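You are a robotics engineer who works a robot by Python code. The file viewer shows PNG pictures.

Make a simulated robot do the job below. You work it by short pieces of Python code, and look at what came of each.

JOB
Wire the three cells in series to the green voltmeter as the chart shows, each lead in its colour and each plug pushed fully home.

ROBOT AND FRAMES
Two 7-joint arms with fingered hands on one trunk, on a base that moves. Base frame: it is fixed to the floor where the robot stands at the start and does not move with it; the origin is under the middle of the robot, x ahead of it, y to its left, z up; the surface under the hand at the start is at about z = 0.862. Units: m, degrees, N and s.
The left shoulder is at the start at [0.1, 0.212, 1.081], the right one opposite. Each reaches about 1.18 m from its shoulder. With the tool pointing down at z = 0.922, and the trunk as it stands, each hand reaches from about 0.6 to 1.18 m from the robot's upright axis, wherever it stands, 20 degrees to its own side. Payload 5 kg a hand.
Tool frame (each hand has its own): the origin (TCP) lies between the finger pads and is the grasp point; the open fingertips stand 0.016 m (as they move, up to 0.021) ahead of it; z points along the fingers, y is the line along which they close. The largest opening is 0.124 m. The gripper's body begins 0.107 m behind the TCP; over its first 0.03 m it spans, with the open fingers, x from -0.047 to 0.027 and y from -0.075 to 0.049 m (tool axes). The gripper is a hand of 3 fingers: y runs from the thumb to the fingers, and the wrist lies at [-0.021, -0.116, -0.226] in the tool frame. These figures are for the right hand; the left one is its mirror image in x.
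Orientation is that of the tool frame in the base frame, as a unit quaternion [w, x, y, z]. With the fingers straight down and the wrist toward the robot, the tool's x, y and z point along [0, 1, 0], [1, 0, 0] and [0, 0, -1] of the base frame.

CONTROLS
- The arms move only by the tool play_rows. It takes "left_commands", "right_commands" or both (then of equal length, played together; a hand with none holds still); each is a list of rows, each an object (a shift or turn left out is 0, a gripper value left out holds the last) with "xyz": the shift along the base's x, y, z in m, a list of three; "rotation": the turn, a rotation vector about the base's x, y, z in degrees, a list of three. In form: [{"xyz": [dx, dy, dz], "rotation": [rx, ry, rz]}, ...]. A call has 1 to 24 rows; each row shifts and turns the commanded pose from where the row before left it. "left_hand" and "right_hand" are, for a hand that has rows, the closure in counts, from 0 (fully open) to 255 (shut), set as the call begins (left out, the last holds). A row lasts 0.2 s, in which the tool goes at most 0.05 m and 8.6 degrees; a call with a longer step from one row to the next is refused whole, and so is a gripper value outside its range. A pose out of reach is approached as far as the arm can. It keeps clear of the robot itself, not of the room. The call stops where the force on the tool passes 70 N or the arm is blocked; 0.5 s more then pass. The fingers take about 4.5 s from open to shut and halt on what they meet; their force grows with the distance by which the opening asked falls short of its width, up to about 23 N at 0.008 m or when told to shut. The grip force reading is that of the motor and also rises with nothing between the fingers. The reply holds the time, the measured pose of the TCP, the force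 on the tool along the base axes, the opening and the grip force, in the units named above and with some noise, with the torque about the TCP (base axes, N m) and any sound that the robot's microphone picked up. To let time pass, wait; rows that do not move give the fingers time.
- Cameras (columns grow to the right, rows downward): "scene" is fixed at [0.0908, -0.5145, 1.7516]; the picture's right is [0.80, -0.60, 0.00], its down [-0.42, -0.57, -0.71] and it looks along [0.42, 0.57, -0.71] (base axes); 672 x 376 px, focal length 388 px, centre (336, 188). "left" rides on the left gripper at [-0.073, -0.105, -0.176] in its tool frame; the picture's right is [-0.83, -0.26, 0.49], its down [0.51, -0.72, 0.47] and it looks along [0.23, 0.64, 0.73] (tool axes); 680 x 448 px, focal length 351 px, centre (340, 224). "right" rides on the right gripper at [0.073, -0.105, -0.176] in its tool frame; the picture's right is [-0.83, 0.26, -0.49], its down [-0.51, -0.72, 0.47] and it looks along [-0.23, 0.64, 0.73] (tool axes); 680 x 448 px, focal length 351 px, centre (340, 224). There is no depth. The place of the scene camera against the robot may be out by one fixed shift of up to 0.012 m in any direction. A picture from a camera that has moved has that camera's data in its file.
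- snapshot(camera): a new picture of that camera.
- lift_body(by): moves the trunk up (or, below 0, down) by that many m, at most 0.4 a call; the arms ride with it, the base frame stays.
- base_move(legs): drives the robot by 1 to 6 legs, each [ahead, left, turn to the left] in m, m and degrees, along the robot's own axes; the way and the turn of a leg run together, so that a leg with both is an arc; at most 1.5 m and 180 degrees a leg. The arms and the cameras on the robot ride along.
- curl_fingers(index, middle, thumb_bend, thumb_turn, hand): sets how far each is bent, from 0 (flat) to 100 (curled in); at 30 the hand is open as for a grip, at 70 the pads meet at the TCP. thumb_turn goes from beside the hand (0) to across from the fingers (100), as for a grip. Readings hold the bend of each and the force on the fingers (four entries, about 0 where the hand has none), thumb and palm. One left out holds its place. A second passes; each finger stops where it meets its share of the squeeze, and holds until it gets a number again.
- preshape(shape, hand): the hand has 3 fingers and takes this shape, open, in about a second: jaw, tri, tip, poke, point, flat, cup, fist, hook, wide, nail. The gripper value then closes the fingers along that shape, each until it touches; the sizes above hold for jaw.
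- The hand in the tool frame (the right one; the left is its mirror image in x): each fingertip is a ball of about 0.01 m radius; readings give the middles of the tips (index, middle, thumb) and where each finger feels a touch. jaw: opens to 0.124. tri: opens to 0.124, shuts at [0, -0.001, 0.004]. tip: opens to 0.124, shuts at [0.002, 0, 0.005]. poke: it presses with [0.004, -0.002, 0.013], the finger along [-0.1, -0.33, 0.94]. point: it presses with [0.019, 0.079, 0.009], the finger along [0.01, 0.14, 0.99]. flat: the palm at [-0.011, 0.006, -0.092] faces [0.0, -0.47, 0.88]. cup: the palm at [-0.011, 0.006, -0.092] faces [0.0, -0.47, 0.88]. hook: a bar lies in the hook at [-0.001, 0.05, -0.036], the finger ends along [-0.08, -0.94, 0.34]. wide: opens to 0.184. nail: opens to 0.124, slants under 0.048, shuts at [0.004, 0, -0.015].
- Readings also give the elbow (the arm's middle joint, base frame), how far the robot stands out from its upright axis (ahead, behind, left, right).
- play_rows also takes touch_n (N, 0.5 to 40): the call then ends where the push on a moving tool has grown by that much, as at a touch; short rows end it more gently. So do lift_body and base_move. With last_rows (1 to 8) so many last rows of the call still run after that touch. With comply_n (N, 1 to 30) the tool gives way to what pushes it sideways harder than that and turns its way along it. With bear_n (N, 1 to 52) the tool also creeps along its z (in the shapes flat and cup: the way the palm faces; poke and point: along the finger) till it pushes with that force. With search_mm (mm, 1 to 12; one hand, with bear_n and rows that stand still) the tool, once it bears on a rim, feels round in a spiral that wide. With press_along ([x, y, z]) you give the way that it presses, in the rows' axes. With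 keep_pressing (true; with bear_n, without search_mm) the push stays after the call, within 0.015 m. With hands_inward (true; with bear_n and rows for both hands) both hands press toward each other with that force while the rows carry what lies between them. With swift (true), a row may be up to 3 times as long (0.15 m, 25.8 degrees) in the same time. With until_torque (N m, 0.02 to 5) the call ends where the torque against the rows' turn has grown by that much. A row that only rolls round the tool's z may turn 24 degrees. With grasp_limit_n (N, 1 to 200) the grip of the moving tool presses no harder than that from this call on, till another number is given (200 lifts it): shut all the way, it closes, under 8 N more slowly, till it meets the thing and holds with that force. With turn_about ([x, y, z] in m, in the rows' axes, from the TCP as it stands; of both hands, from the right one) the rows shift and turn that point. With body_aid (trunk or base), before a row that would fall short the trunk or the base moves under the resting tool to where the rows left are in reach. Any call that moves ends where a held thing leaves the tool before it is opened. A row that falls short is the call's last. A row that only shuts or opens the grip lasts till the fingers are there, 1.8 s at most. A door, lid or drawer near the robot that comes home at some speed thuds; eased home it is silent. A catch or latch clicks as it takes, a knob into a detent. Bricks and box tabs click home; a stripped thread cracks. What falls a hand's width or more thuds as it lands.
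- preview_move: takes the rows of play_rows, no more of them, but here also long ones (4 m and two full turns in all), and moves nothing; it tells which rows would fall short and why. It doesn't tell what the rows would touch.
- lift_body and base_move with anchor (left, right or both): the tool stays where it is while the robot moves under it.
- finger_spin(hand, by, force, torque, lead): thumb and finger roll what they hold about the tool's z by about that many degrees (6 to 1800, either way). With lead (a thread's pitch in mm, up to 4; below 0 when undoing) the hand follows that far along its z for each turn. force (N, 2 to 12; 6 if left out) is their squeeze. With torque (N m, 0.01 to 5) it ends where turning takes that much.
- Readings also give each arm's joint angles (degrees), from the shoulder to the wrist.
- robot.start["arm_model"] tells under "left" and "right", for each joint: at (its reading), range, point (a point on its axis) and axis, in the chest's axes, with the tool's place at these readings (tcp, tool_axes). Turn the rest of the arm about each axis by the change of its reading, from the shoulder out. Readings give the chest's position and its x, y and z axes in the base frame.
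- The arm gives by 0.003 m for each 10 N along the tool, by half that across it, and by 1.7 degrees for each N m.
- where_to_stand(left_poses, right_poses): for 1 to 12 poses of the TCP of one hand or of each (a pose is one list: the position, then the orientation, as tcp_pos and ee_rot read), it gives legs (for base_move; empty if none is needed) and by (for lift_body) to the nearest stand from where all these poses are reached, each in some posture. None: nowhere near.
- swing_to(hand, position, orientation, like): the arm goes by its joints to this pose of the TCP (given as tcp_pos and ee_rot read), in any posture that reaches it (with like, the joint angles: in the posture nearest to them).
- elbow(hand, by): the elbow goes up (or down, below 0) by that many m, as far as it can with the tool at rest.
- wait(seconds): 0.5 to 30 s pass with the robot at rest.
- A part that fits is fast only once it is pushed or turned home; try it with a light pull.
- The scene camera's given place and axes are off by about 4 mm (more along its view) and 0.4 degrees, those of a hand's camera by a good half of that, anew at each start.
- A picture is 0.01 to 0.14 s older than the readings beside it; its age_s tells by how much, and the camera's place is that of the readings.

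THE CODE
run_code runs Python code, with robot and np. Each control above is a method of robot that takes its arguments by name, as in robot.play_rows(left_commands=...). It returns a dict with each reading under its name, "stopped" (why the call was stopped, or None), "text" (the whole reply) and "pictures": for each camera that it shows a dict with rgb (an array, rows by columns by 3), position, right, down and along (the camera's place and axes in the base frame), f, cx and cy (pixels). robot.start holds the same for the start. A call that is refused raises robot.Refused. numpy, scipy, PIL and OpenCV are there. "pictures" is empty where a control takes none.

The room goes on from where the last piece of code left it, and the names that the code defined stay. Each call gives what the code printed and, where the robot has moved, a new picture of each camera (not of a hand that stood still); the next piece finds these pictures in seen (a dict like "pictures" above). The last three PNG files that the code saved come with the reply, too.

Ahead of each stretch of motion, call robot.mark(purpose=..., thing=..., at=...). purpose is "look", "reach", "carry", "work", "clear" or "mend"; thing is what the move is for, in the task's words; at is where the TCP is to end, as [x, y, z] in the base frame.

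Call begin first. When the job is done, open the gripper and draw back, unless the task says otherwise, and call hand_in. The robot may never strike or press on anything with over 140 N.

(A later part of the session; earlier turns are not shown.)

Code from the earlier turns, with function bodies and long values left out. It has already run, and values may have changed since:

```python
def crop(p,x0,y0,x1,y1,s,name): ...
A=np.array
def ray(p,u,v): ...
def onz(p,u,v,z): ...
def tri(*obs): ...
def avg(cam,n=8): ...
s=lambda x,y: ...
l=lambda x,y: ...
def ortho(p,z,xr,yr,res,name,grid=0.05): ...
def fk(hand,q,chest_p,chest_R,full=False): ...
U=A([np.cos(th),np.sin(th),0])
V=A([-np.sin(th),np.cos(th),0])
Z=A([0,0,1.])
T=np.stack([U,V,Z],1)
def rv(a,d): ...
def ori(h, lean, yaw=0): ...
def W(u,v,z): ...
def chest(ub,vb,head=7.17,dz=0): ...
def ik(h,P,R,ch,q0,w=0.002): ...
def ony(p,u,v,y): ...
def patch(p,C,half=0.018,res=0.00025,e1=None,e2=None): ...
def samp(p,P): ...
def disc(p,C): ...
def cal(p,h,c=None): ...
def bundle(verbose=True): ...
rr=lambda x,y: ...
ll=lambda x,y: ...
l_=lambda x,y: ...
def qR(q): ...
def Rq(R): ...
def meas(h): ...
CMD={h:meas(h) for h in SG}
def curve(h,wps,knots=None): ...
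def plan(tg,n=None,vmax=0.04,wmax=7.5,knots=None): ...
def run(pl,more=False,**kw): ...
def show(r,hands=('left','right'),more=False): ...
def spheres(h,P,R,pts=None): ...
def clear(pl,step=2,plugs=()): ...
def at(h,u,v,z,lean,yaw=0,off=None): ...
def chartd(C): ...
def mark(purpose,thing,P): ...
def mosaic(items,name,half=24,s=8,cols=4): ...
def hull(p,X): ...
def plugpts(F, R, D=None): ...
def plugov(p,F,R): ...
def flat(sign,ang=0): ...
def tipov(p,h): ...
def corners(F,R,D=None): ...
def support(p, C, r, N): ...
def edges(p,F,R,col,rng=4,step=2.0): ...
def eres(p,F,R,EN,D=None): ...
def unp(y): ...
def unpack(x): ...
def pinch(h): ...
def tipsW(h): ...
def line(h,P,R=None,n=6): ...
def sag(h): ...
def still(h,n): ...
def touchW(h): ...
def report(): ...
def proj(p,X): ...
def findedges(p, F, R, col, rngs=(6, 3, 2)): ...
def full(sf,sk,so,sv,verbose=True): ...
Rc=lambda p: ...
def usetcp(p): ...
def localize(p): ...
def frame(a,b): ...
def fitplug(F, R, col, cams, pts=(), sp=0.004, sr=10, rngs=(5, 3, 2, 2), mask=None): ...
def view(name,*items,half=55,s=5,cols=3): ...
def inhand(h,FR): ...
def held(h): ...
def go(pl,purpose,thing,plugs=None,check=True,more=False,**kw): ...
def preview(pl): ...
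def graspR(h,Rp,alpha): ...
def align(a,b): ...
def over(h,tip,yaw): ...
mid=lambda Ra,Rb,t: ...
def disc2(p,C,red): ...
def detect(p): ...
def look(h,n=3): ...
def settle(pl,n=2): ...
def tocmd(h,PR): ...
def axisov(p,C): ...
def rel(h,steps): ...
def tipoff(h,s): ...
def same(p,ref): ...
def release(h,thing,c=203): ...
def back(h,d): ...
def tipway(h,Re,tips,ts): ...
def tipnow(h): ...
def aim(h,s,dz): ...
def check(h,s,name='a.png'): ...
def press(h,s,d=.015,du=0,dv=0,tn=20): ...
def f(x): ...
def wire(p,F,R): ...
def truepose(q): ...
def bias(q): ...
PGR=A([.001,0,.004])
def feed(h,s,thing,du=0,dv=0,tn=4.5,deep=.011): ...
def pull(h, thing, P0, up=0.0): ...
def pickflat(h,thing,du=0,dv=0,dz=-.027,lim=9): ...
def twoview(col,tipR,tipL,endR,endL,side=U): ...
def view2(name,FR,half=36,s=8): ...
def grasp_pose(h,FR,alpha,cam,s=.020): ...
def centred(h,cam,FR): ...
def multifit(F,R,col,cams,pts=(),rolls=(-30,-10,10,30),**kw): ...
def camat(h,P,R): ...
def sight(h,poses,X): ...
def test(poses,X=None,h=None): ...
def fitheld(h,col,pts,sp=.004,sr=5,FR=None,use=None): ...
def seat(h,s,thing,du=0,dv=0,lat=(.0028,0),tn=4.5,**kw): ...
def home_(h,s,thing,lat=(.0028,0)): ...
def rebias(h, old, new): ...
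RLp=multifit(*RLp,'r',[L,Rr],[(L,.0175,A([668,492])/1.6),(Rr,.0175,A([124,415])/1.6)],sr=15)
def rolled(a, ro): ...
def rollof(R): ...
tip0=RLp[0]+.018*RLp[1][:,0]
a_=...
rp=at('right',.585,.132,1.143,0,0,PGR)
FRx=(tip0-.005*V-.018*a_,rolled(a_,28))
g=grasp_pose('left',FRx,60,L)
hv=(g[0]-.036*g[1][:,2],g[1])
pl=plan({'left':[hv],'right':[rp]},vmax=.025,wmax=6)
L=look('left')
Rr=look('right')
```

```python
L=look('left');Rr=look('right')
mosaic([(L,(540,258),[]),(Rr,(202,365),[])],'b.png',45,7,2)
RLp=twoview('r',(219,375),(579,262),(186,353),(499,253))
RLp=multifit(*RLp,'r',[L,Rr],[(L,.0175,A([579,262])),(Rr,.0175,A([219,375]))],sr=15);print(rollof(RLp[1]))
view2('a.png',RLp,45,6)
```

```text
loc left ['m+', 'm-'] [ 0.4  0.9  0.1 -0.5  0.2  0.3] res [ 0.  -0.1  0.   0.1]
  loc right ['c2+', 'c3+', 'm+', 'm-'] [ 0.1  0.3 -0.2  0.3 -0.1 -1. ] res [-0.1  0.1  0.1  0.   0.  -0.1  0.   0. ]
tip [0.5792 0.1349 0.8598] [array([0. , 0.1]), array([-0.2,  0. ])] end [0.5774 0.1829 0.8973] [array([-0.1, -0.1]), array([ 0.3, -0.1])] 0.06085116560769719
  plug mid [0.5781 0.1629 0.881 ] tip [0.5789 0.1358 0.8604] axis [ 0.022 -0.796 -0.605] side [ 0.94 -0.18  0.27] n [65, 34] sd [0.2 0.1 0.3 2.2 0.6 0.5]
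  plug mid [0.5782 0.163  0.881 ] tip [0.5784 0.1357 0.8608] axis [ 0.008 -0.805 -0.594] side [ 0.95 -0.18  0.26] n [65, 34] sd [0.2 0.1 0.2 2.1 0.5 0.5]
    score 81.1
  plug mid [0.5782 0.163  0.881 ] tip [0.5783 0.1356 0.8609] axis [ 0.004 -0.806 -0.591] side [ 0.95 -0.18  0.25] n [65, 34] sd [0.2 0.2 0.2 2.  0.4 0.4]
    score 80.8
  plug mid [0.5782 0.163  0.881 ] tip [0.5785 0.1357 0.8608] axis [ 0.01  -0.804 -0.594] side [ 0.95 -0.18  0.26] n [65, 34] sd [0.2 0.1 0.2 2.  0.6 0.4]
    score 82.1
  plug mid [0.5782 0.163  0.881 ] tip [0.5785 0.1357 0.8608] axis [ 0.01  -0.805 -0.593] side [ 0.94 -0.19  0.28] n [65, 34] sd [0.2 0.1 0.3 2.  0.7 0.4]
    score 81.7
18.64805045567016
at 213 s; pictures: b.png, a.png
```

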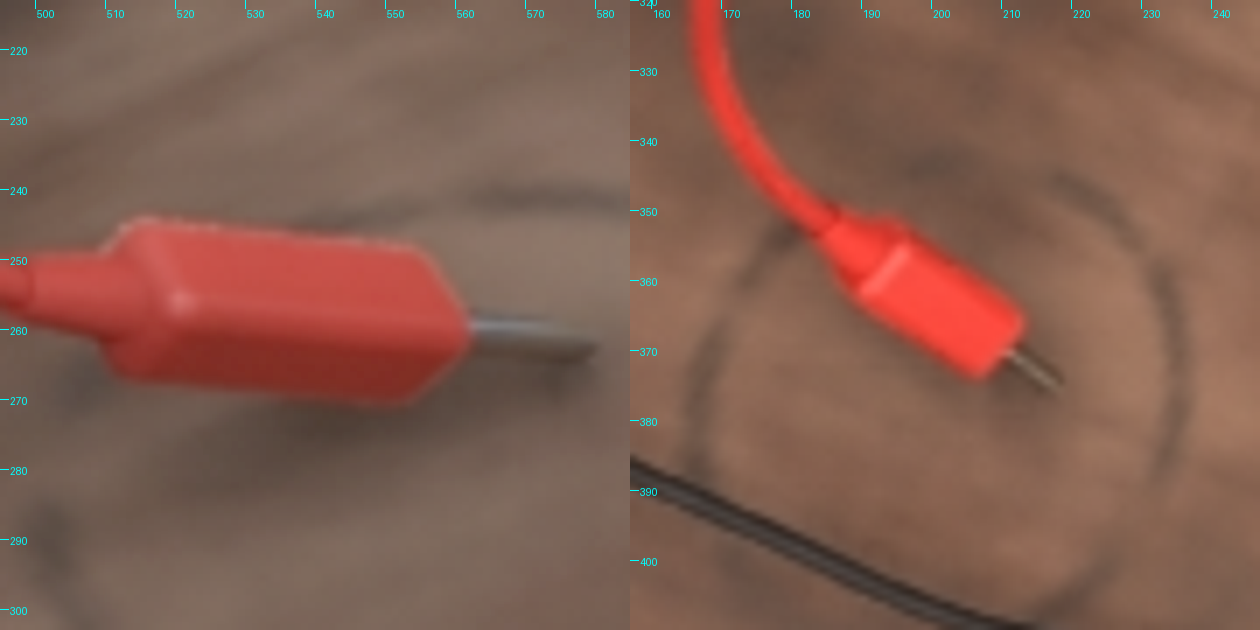

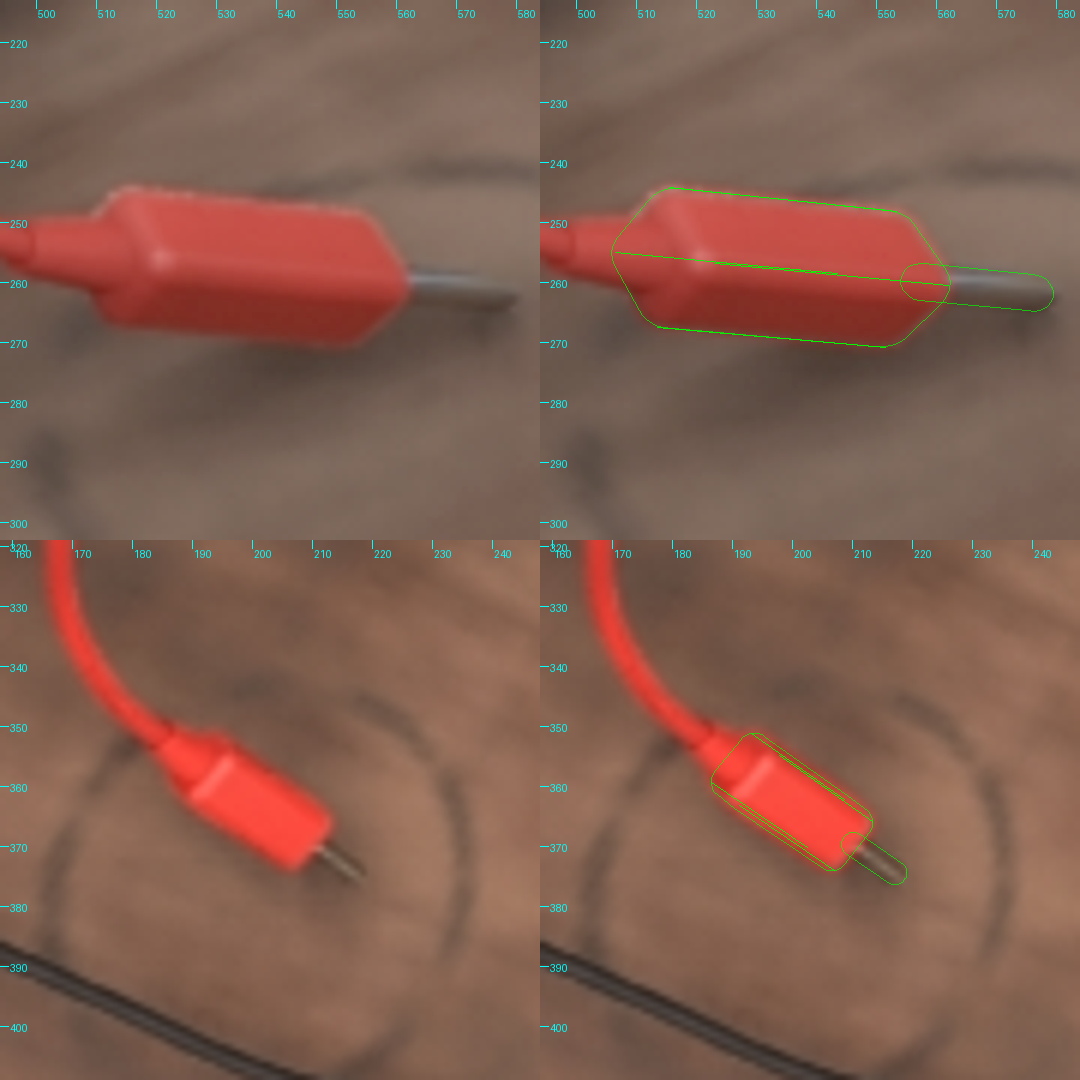

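```python
rp=at('right',.595,.15,1.232,0,0,PGR)
for tilt in (0,20,35):
    a_=rv(U,-tilt)@(-Z);Rx=align(RLp[1][:,0],a_)@RLp[1];Rx=rv(a_,-90)@Rx
    FRx=(W(.59,.21,.955)+.02*a_,Rx);print(tilt,(a_@T).round(2),(Rx[:,1]@T).round(2))
    g=grasp_pose('left',FRx,56,L);print(g[0]@T,(T.T@g[1][:,2]).round(2));test({'left':g,'right':rp},FRx[0]-.016*a_,'right')
print([(j['range']) for j in robot.start['arm_model']['left']['joints']] if 'joints' in robot.start['arm_model']['left'] else robot.start['arm_model']['left'])
```

```text
0 [ 0.  0. -1.] [ 0.31  0.95 -0.  ]
[0.5867 0.2123 0.9559] [ 0.79 -0.25 -0.56]
  clr hh 0.133 cam th 0
  q {'left': [75.0, -7.0, -30.0, 109.0, -38.0, -102.0, 104.0], 'right': [146.0, 28.0, -73.0, 79.0, 74.0, -95.0, 47.0]}
  sight [173. 355.] dist 0.47 el 78 az -6 (np.float64(0.0047), 'left', 'th')
20 [ 0.   -0.34 -0.94] [ 0.31  0.89 -0.33]
[0.5867 0.2127 0.9554] [ 0.79 -0.43 -0.44]
  clr hh 0.133 cam th 0
  q {'left': [74.0, -5.0, -27.0, 112.0, -24.0, -102.0, 119.0], 'right': [146.0, 28.0, -73.0, 79.0, 74.0, -95.0, 47.0]}
  sight [174. 355.] dist 0.47 el 78 az -7 (np.float64(0.0025), 'left', 'th')
35 [-0.   -0.57 -0.82] [ 0.31  0.78 -0.55]
[0.5867 0.2129 0.9549] [ 0.79 -0.53 -0.31]
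  clr hh 0.155 cam th 0
  q {'left': [73.0, -3.0, -25.0, 114.0, -14.0, -100.0, 132.0], 'right': [146.0, 28.0, -73.0, 79.0, 74.0, -95.0, 47.0]}
  sight [175. 356.] dist 0.47 el 78 az -7 (np.float64(-0.0003), 'left', 'th')
{'at': [105.8, 66.82, -11.41, 96.23, 71.49, -113.89, 11.18], 'range': [[-66.0, 170.0], [-23.0, 147.0], [-147.0, 147.0], [2.0, 144.0], [-164.0, 164.0], [-115.0, 115.0], [-172.0, 172.0]], 'point': [[0.02, 0.1279, 0.0], [0.02, 0.2117, 0.0], [0.0744, 0.3437, 0.0154], [0.1979, 0.6487, 0.0869], [0.1924, 0.6562, 0.2324], [0.1526, 0.6029, 0.5253], [0.2053, 0.6029, 0.5096]], 'axis': [[0.0, -1.0, 0.0], [-0.2723, 0.0, 0.9622], [-0.3788, -0.9192, -0.1072], [0.9209, -0.3859, 0.055], [0.1325, 0.1772, -0.9752], [-0.0553, -0.981, -0.1858], [-0.9585, 0.0, 0.2851]], 'slides': [False, False, False, False, False, False, False], 'tcp': [0.3797, 0.5816, 0.4126], 'tool_axes': [[0.0, 1.0, 0.0], [0.8045, 0.0, 0.5939], [0.5939, 0.0, -0.8045]]}
at 213 s; pictures: none, as the robot has not moved
```

```python
rp=at('right',.583,.15,1.235,0,0,PGR)
r=go(settle(plan({'right':[rp]},vmax=.018),3),'carry','red lead')
L=look('left');Rr=look('right');L2=look('left');print(np.abs(L['rgb'].astype(int)-L2['rgb']).max(2).__gt__(40).sum());L=L2
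crop(L,0,0,680,448,1.6,'l.png');crop(Rr,0,0,680,448,1.6,'r.png')
```

```text
clr hh 0.169 palm th 0
  q {'right': [147.0, 28.0, -73.0, 81.0, 75.0, -96.0, 48.0]}
10 rows; ['every row is in reach']
t 214.9 stopped: None
  right uvz [0.5821 0.1476 1.236 ] F [-0.4  1.  -0.1] w 0.0062 gf 9.1 ff [7.6, 0.0, 0.1, 0.0, 7.6, 0.0] q [151.  29. -79.  81.  79. -92.  48.]
  err right [-0.9 -1.4 -3. ] [-0.15  0.17  0.29]
  loc left ['m-'] [ 0.4  0.9 -0.  -0.6  0.2  0.2] res [0. 0.]
  loc right ['c2+', 'c3+', 'm+', 'm-'] [ 0.  -0.4 -0.2  1.1 -0.1 -0.9] res [-0.2  0.2  0.1 -0.1  0.  -0.1  0.1 -0. ]
  loc left ['m+', 'm-'] [ 0.4  0.9  0.1 -0.6  0.2  0.3] res [ 0.  -0.   0.   0.1]
6082
at 217 s; pictures: scene, right, l.png, r.png
```

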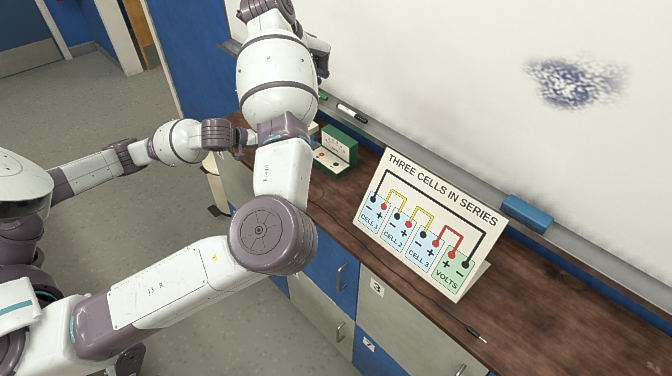

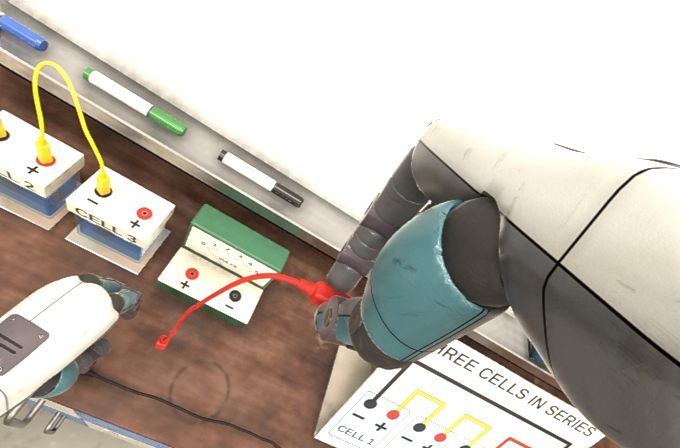

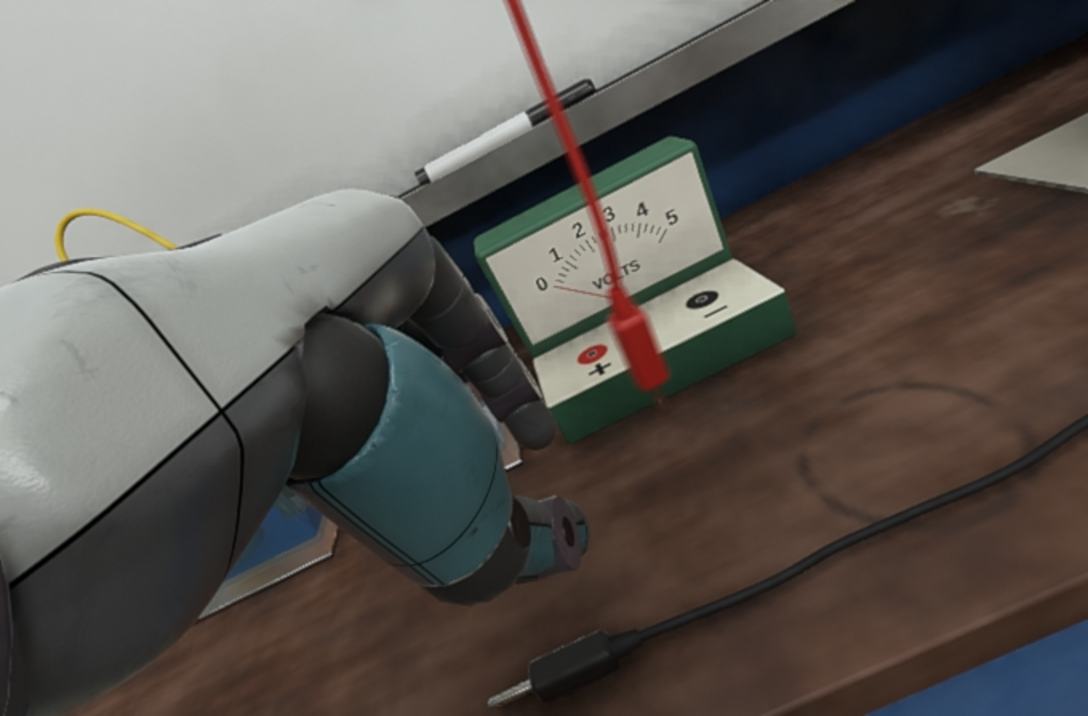

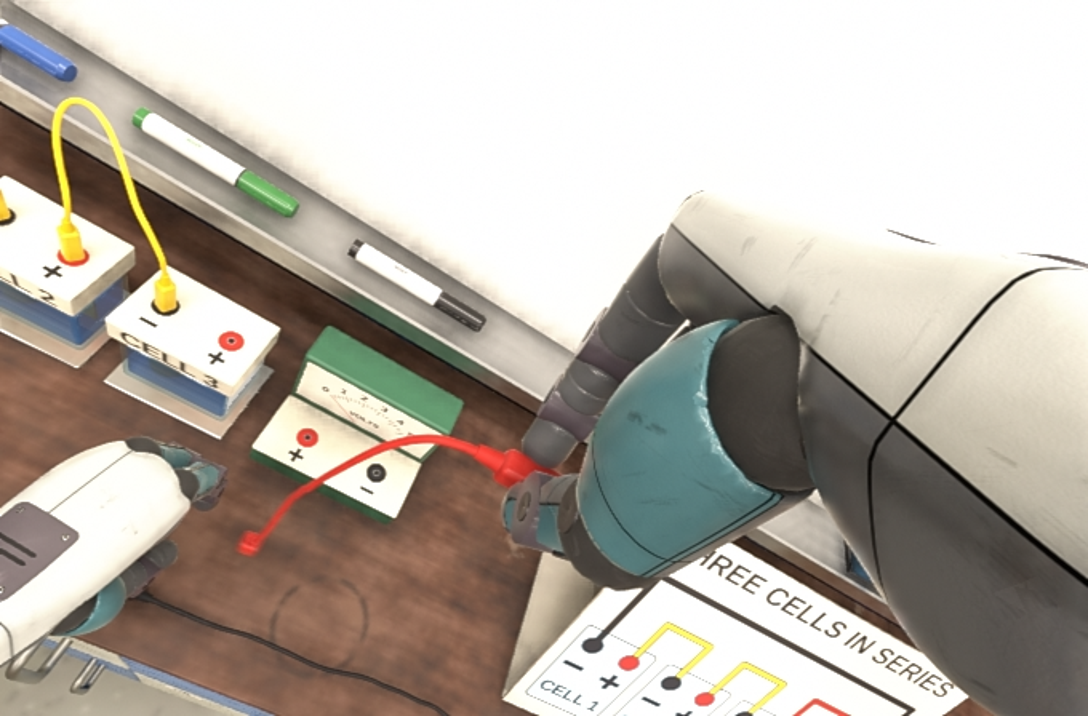

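```python
def redc(p,box):
    x0,y0,x1,y1=box;im=p['rgb'][y0:y1,x0:x1].astype(float);m=(im[...,0]>2.6*im[...,1])&(im[...,0]>80)
    ys,xs=np.nonzero(m);return round(xs.mean()+x0,1),round(ys.mean()+y0,1)
for k in range(3):
    out=[]
    for i in range(8):
        s_=robot.snapshot(camera='left');out.append(redc(s_['pictures']['left'],(380,195,480,260))[0])
    print(s_.get('time'),out)
    if np.ptp(out)<1.5: break
L=look('left');Rr=look('right');mosaic([(L,(405,215),[]),(Rr,(158,340),[])],'b.png',50,7,2)
```

```text
None [np.float64(412.1), np.float64(412.0), np.float64(412.0), np.float64(412.0), np.float64(412.0), np.float64(412.0), np.float64(412.0), np.float64(412.0)]
  loc left ['m+', 'm-'] [ 0.4  0.9  0.1 -0.6  0.2  0.2] res [ 0.  -0.   0.   0.1]
  loc right ['c2+', 'c3+', 'm+', 'm-'] [ 0.  -0.4 -0.2  1.1 -0.1 -0.9] res [-0.2  0.2  0.1 -0.1  0.  -0.1  0.  -0. ]
at 218 s; pictures: b.png
```

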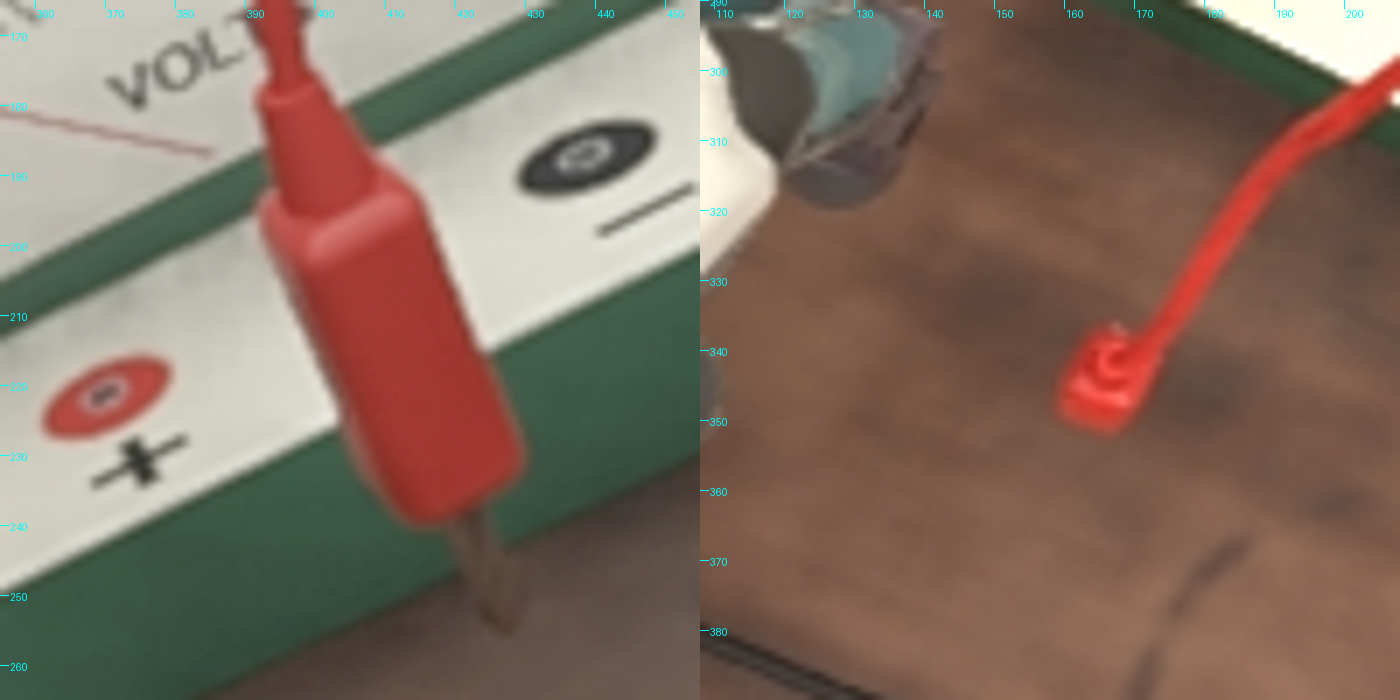

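```python
RLp=twoview('r',(167.7,336.5),(427.5,255.5),(167,342),(396.5,177.5))
RLp=multifit(*RLp,'r',[L,Rr],[(L,.0175,A([427.5,255.5])),(Rr,.0175,A([167.7,336.5]))],sr=15)
view2('a.png',RLp,45,6)
for k in (-90,0,90):
    Rx=rv(RLp[1][:,0],k)@RLp[1];yw=np.degrees(np.arctan2(Rx[:,1]@V,Rx[:,1]@U))
    if -40<yw<110:
        g=grasp_pose('left',(RLp[0],Rx),57,L);print('yaw',yw,g[0]@T,(T.T@g[1][:,2]).round(2));test({'left':g,'right':CMD['right']},RLp[0]-.016*Rx[:,0],'right')
```

```text
tip [0.6047 0.2229 0.8984] [array([2. , 1.4]), array([-4.4,  1.4])] end [0.582  0.2221 0.9711] [array([0.3, 0.2]), array([-0.7,  0.3])] 0.07615620879230262
  plug mid [0.5855 0.2215 0.9446] tip [0.5903 0.221  0.9109] axis [ 0.139 -0.016 -0.99 ] side [ 0.99 -0.07  0.14] n [63, 21] sd [0.3 0.1 0.3 1.8 0.4 0.6]
  plug mid [0.5876 0.2213 0.9361] tip [0.597  0.2206 0.9034] axis [ 0.277 -0.02  -0.961] side [ 0.96 -0.06  0.28] n [37, 21] sd [0.5 0.1 0.5 3.3 0.4 0.7]
    score 21.8
  plug mid [0.5866 0.2214 0.9387] tip [0.5943 0.2207 0.9056] axis [ 0.227 -0.021 -0.974] side [ 0.97 -0.08  0.23] n [40, 19] sd [0.5 0.1 0.7 3.4 0.5 0.9]
    score 25.6
  plug mid [0.5864 0.2214 0.9406] tip [0.5923 0.221  0.9071] axis [ 0.174 -0.013 -0.985] side [ 0.98 -0.1   0.17] n [43, 19] sd [0.6 0.1 0.5 2.1 0.4 1. ]
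    score 32.1
  plug mid [0.5872 0.2214 0.9376] tip [0.5956 0.221  0.9046] axis [ 0.249 -0.012 -0.968] side [ 0.96 -0.11  0.25] n [37, 20] sd [0.5 0.1 0.6 2.8 0.5 0.8]
    score 24.7
yaw 84.32485627510776 [0.5821 0.223  0.9446] [ 0.92 -0.09 -0.39]
  clr hh 0.164 cam th 0
  q {'left': [70.0, -8.0, -33.0, 106.0, -54.0, -98.0, 117.0], 'right': [147.0, 28.0, -73.0, 81.0, 75.0, -96.0, 48.0]}
  sight [167. 346.] dist 0.49 el 77 az 0 (np.float64(0.0048), 'left', 'th')
yaw -5.714234870148053 [0.5863 0.2265 0.9453] [ 0.01 -0.84 -0.54]
  clr hh 0.231 cam th 0
  q {'left': [85.0, 35.0, -37.0, 103.0, 65.0, -48.0, 55.0], 'right': [147.0, 28.0, -73.0, 81.0, 75.0, -96.0, 48.0]}
  sight [167. 346.] dist 0.49 el 77 az 0 (np.float64(0.0057), 'left', 'th')
at 218 s; pictures: a.png
```

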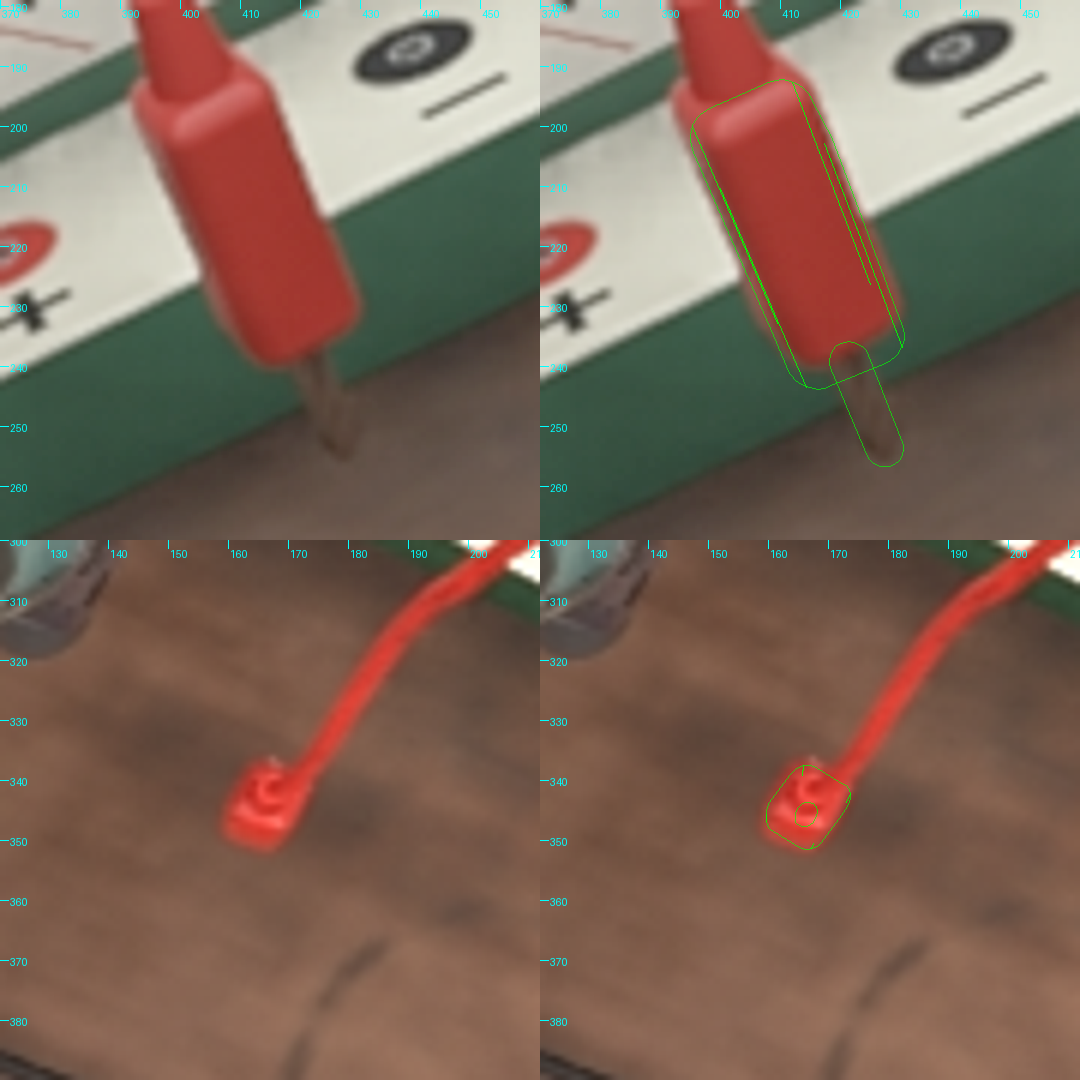

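```python
Rx=frame(W(.03,0,-1),U);RLp=fitplug(W(.582,.2221,.9711)+.043*Rx[:,0],Rx,'r',[L,Rr],[(L,.0175,A([427.5,255.5])),(L,-.043,A([396.5,177.5])),(Rr,-.043,A([167,342]))],sr=15)
view2('b.png',RLp,45,5)
g=grasp_pose('left',RLp,58,L);hv=(g[0]-.03*g[1][:,2],g[1]);print(hv[0]@T)
pl=plan({'left':[(W(.583,.275,.95),mid(CMD['left'][1],g[1],.6)),hv]},vmax=.025,wmax=7)
r=go(settle(pl,2),'reach','red lead',more=True)
L=look('left');Rr=look('right');RLp=fitplug(*RLp,'r',[L,Rr],sr=8);view2('a.png',RLp,45,6);centred('left',L,RLp)
```

```text
plug mid [0.5854 0.2215 0.9447] tip [0.59   0.2211 0.911 ] axis [ 0.133 -0.012 -0.991] side [ 0.99 -0.07  0.13] n [64, 21] sd [0.3 0.1 0.3 1.8 0.3 0.7]
[0.5852 0.2522 0.965 ]
  clr ('left', 'table') 0.035 th 0
  clr hh 0.214 cam th 4
  q {'left': [89.0, 41.0, -42.0, 103.0, 70.0, -45.0, 60.0]}
13 rows; ['every row is in reach']
t 220.4 stopped: None
  left uvz [0.5851 0.2513 0.9669] F [ 0.4 -0.2 -0.3] w 0.0265 gf 0.1 ff [0.0, 0.0, 0.0, 0.1, 0.0, 0.0] q [ 84.  35. -33. 103.  67. -52.  56.]
    bend [61.0, 93.0, 61.0, 100.0] tips [[-0.0017, 0.0228, 0.0049], [0.0127, -0.0049, -0.0569], [0.0005, -0.0233, 0.0033]]
  * left joints allow a turn about the tool's z of [200.0, -140.0]
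  err left [-0.  -0.9  1.9] [-0.33  0.1   0.09]
  loc right ['c2+', 'c3+', 'm+', 'm-'] [ 0.1 -0.4 -0.2  1.1 -0.1 -1. ] res [-0.2  0.2  0.1 -0.1  0.  -0.1  0.1 -0. ]
  plug mid [0.5841 0.2195 0.9478] tip [0.5887 0.2187 0.9141] axis [ 0.136 -0.024 -0.99 ] side [ 0.99 -0.05  0.14] n [29, 22] sd [0.3 0.3 0.5 3.8 1.3 1.3]
  tips in plug frame mm [[-34.2, 24.7, -25.9], [-33.4, -21.3, -29.2]]
at 220 s; pictures: scene, left, b.png, a.png
```

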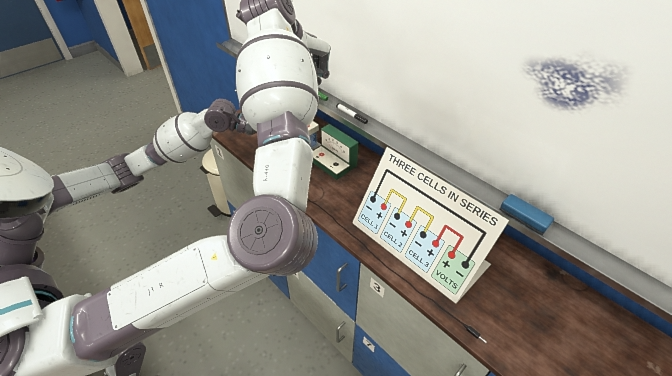

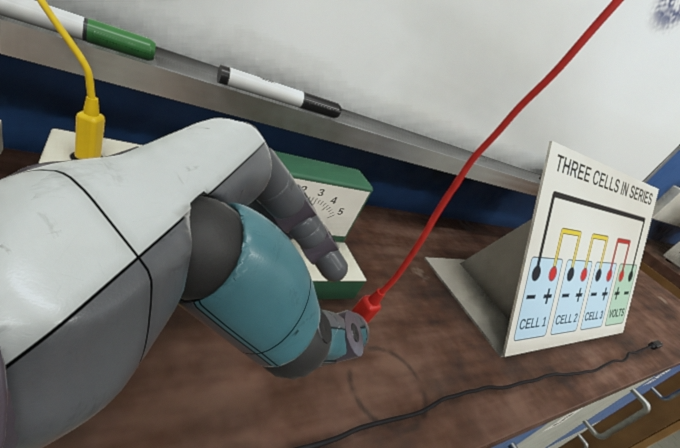

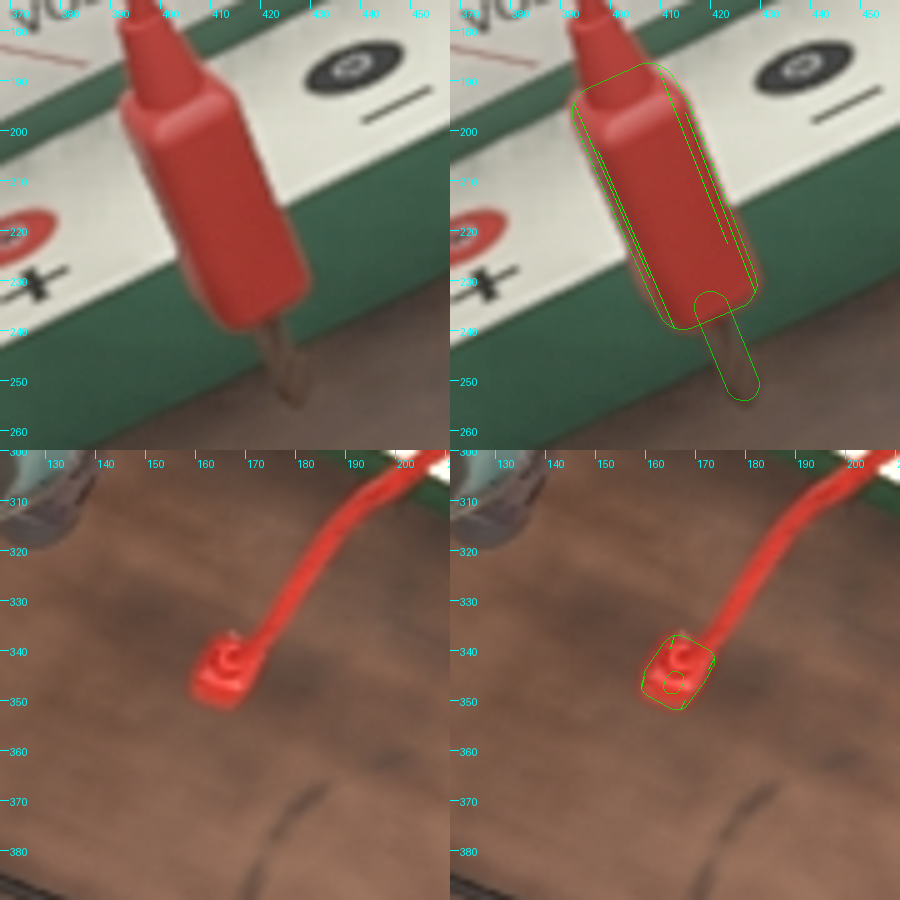

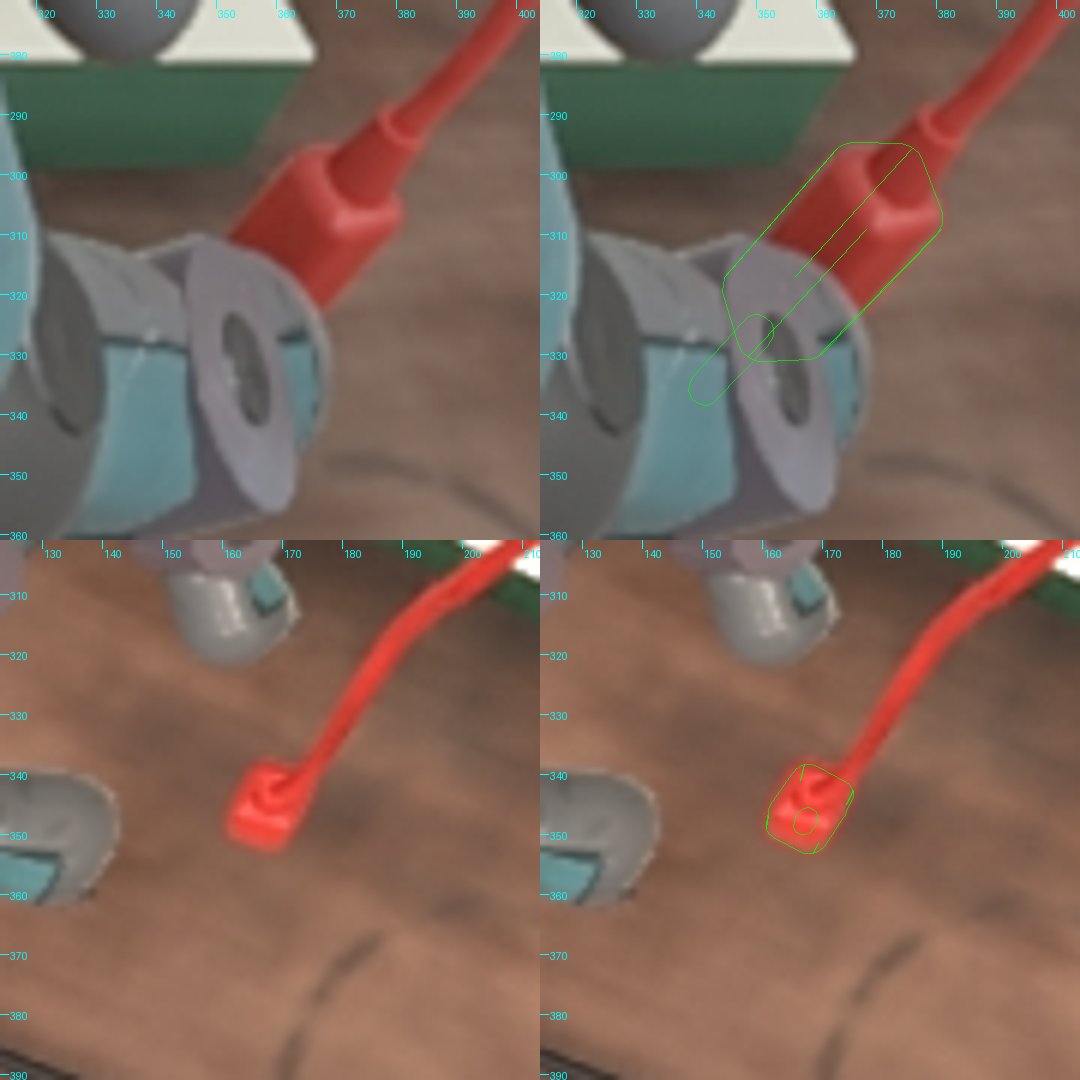

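```python
L=look('left');Rr=look('right');RLp=fitplug(*RLp,'r',[L,Rr],[(L,-.043,A([380.5,291]))],sr=8);centred('left',L,RLp);print('bias',bias(L)@T)
g=grasp_pose('left',RLp,58,L)
r=go(settle(plan({'left':[g]},vmax=.008),2),'reach','red lead',check=False)
L=look('left');Rr=look('right');F2=fitplug(*RLp,'r',[L,Rr],sr=5);view2('a.png',F2,45,6);centred('left',L,F2)
t_=tipsW('left');print([proj(Rr,W(*t_[i])).round(1) for i in (0,2)],proj(Rr,F2[0]-.02*F2[1][:,0]).round(1))
```

```text
loc right ['c2+', 'c3+', 'm+', 'm-'] [ 0.1 -0.4 -0.2  1.1 -0.1 -0.9] res [-0.2  0.2  0.1 -0.1  0.  -0.1  0.1 -0. ]
  plug mid [0.5841 0.2194 0.9477] tip [0.5883 0.2179 0.914 ] axis [ 0.124 -0.043 -0.991] side [ 0.99 -0.05  0.13] n [29, 22] sd [0.3 0.4 0.5 4.2 1.9 1.2]
  tips in plug frame mm [[-35.1, 24.7, -25.5], [-33.9, -21.3, -29.1]]
bias [ 0.     -0.0002 -0.    ]
t 222.1 stopped: None
  left uvz [0.5833 0.2239 0.9531] F [0.2 0.5 0.1] w 0.0265 gf 0.0 ff [0.1, 0.0, 0.1, 0.0, 0.1, 0.0] q [ 82.  33. -33. 104.  62. -51.  60.]
  * left joints allow a turn about the tool's z of [200.0, -130.0]
  err left [-0.3 -0.7  2.2] [0.04 0.05 0.11]
  loc left ['c3-', 'c3+'] [-0.3  1.4 -0.5 -0.3 -0.3 -0.7] res [-0.1  0.1  0.1 -0.1]
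  loc right ['c2+', 'c3+', 'm+'] [ 0.  -0.4 -0.1  1.  -0.1 -0.8] res [-0.1  0.2  0.1 -0.1  0.1 -0.1]
  plug mid [0.5829 0.2142 0.9499] tip [0.5923 0.2131 0.9173] axis [ 0.278 -0.032 -0.96 ] side [ 0.96 -0.03  0.28] n [30, 16] sd [0.6 0.3 0.6 3.4 1.3 2.3]
  tips in plug frame mm [[-13.8, 21.5, -4.9], [-20.0, -24.2, -7.8]]
[array([180.8, 327.9]), array([153. , 364.9])] [171.6 348.7]
at 223 s; pictures: scene, left, a.png
```

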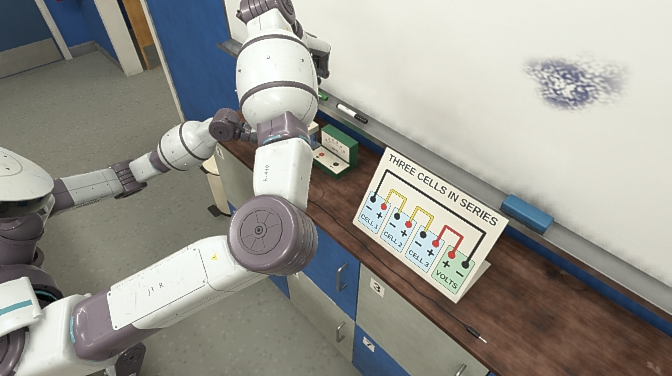

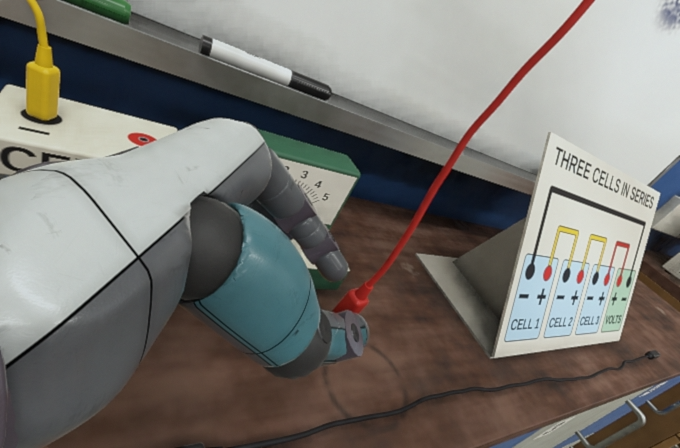

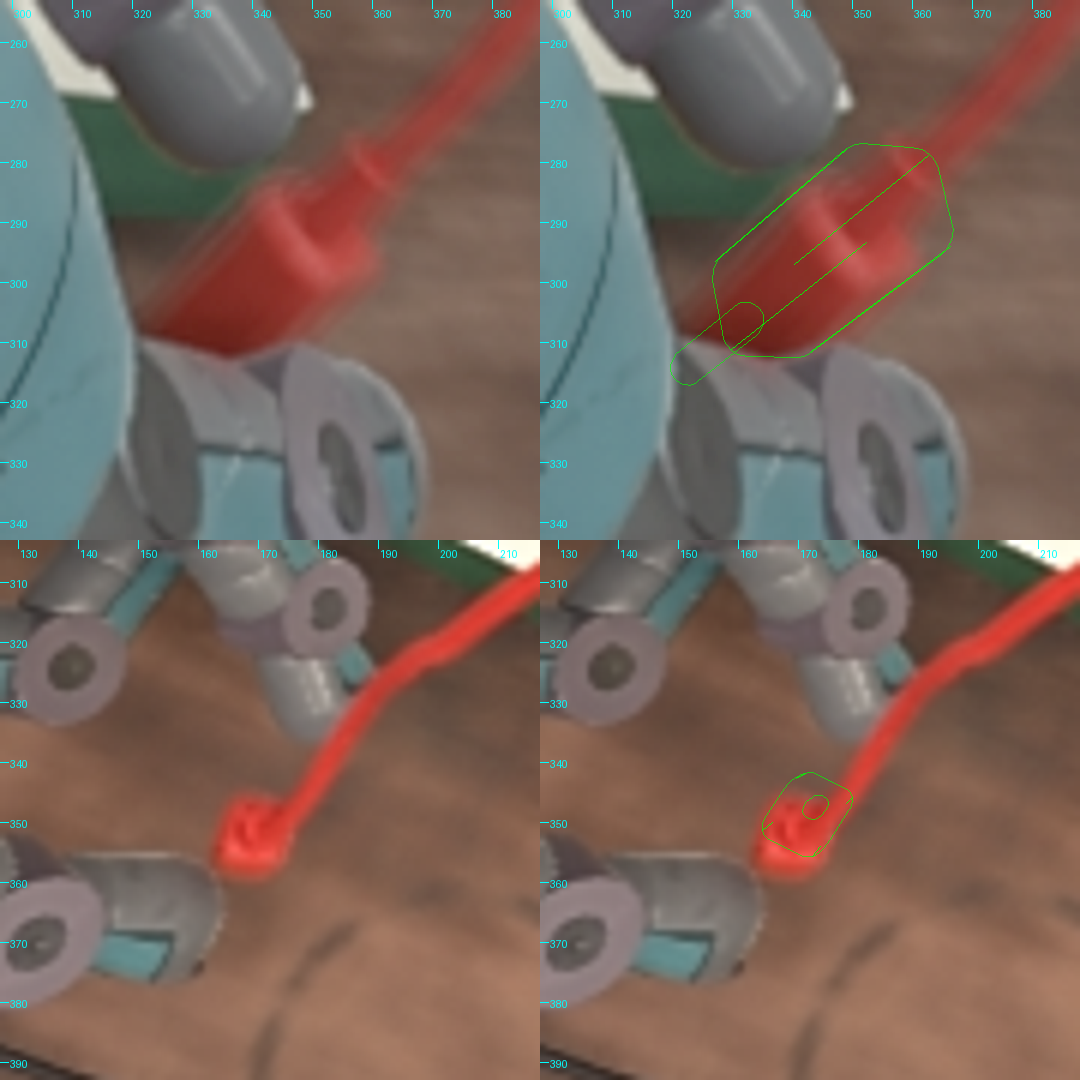

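```python
for k in range(5):
    out=[]
    for i in range(8):
        s_=robot.snapshot(camera='left');out.append(redc(s_['pictures']['left'],(310,265,390,320)))
    print(np.ptp(out,axis=0))
    if np.ptp(out,axis=0).max()<.6: break
L=look('left');Rr=look('right');F2=fitplug(*RLp,'r',[L,Rr],sr=4);view2('a.png',F2,45,6);centred('left',L,F2)
t_=tipsW('left');print([proj(Rr,W(*t_[i])).round(1) for i in (0,2)],proj(Rr,F2[0]-.02*F2[1][:,0]).round(1),bias(L)@T)
```

```text
[1.3 1. ]
[0.6 0.6]
[1.5 1.2]
[1.4 1.1]
[1.4 1.1]
  loc left ['c3-', 'c3+'] [-0.3  1.4 -0.5 -0.3 -0.3 -0.7] res [-0.1  0.1  0.1 -0.1]
  loc right ['c2+', 'c3+', 'm+', 'm-'] [ 0.  -0.4 -0.   1.1 -0.1 -0.9] res [-0.1  0.2  0.1 -0.1  0.1 -0.1  0.  -0.1]
  plug mid [0.5826 0.2149 0.9519] tip [0.59   0.215  0.9187] axis [ 0.219  0.003 -0.976] side [ 0.98 -0.01  0.22] n [12, 13] sd [1.1 0.6 2.  4.9 2.7 3.6]
  tips in plug frame mm [[-13.0, 21.6, -3.7], [-16.3, -24.3, -7.8]]
[array([180.7, 328. ]), array([152.9, 365. ])] [171.4 348.3] [-0.0014  0.0005 -0.0013]
at 224 s; pictures: a.png
```

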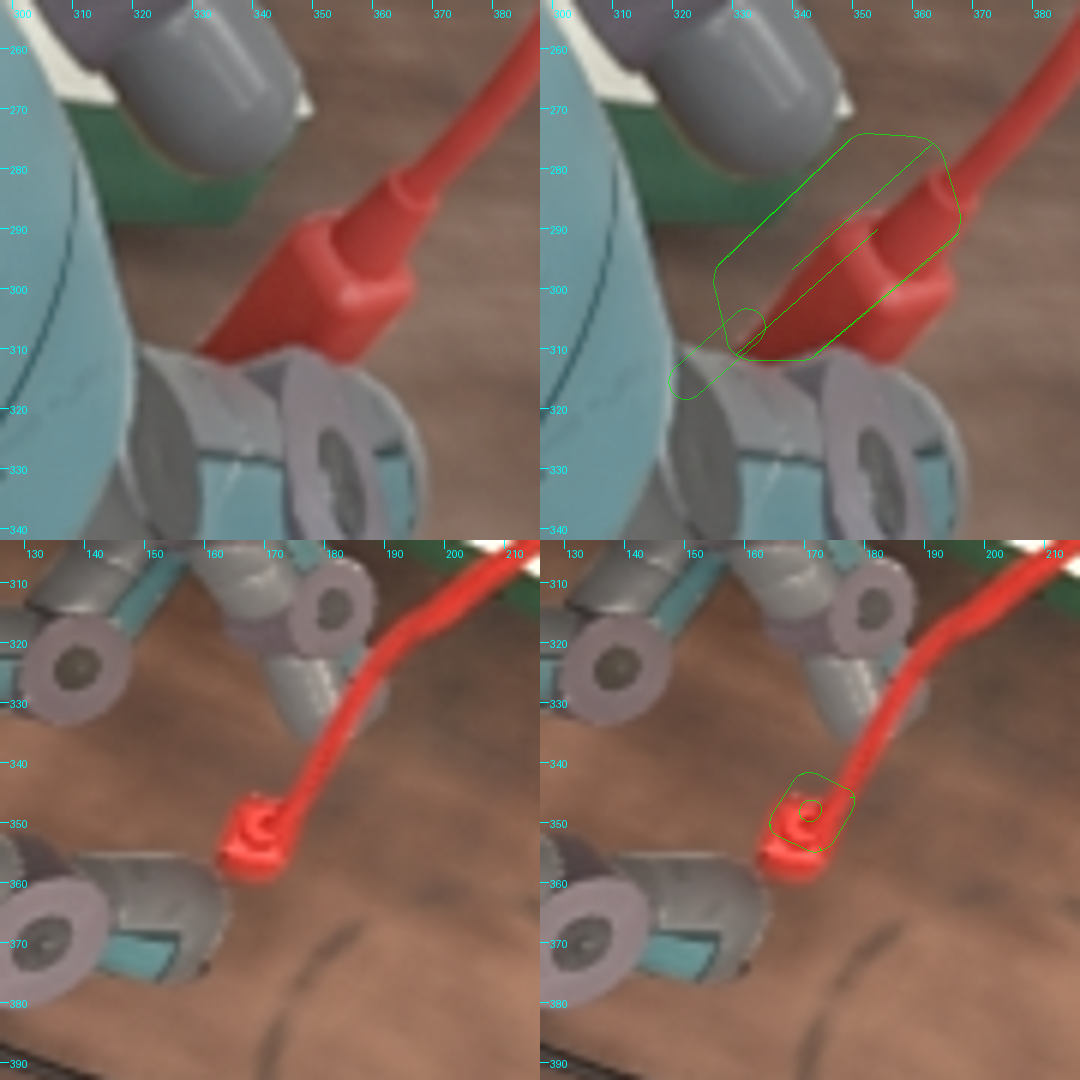

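```python
r=robot.wait(seconds=2);show(r)
out=[redc(robot.snapshot(camera='left')['pictures']['left'],(310,265,390,320)) for i in range(6)];print(out)
L=look('left');Rr=look('right');view2('a.png',RLp,45,6)
```

```text
t 225.8 stopped: None
  left uvz [0.5834 0.2239 0.9532] F [-0.4  0.1  0.1] w 0.0265 gf 0.1 ff [0.0, 0.0, 0.0, 0.1, 0.0, 0.0] q [ 82.  33. -33. 104.  62. -51.  60.]
  right uvz [0.5821 0.1477 1.2359] F [-0.3 -0.1 -0.2] w 0.0058 gf 9.2 ff [7.7, 0.1, 0.1, 0.0, 7.6, 0.0] q [151.  29. -79.  81.  79. -92.  49.]
[(np.float64(358.3), np.float64(292.5)), (np.float64(357.7), np.float64(293.0)), (np.float64(357.9), np.float64(292.7)), (np.float64(357.5), np.float64(293.2)), (np.float64(357.5), np.float64(293.1)), (np.float64(358.4), np.float64(292.4))]
  loc left ['c3-', 'c3+'] [-0.3  1.5 -0.5 -0.3 -0.3 -0.7] res [-0.1  0.1  0.1 -0.1]
  loc right ['c2+', 'c3+', 'm+', 'm-'] [ 0.  -0.4 -0.1  1.1 -0.1 -0.9] res [-0.2  0.2  0.1 -0.1  0.1 -0.1  0.  -0.1]
at 226 s; pictures: scene, a.png
```

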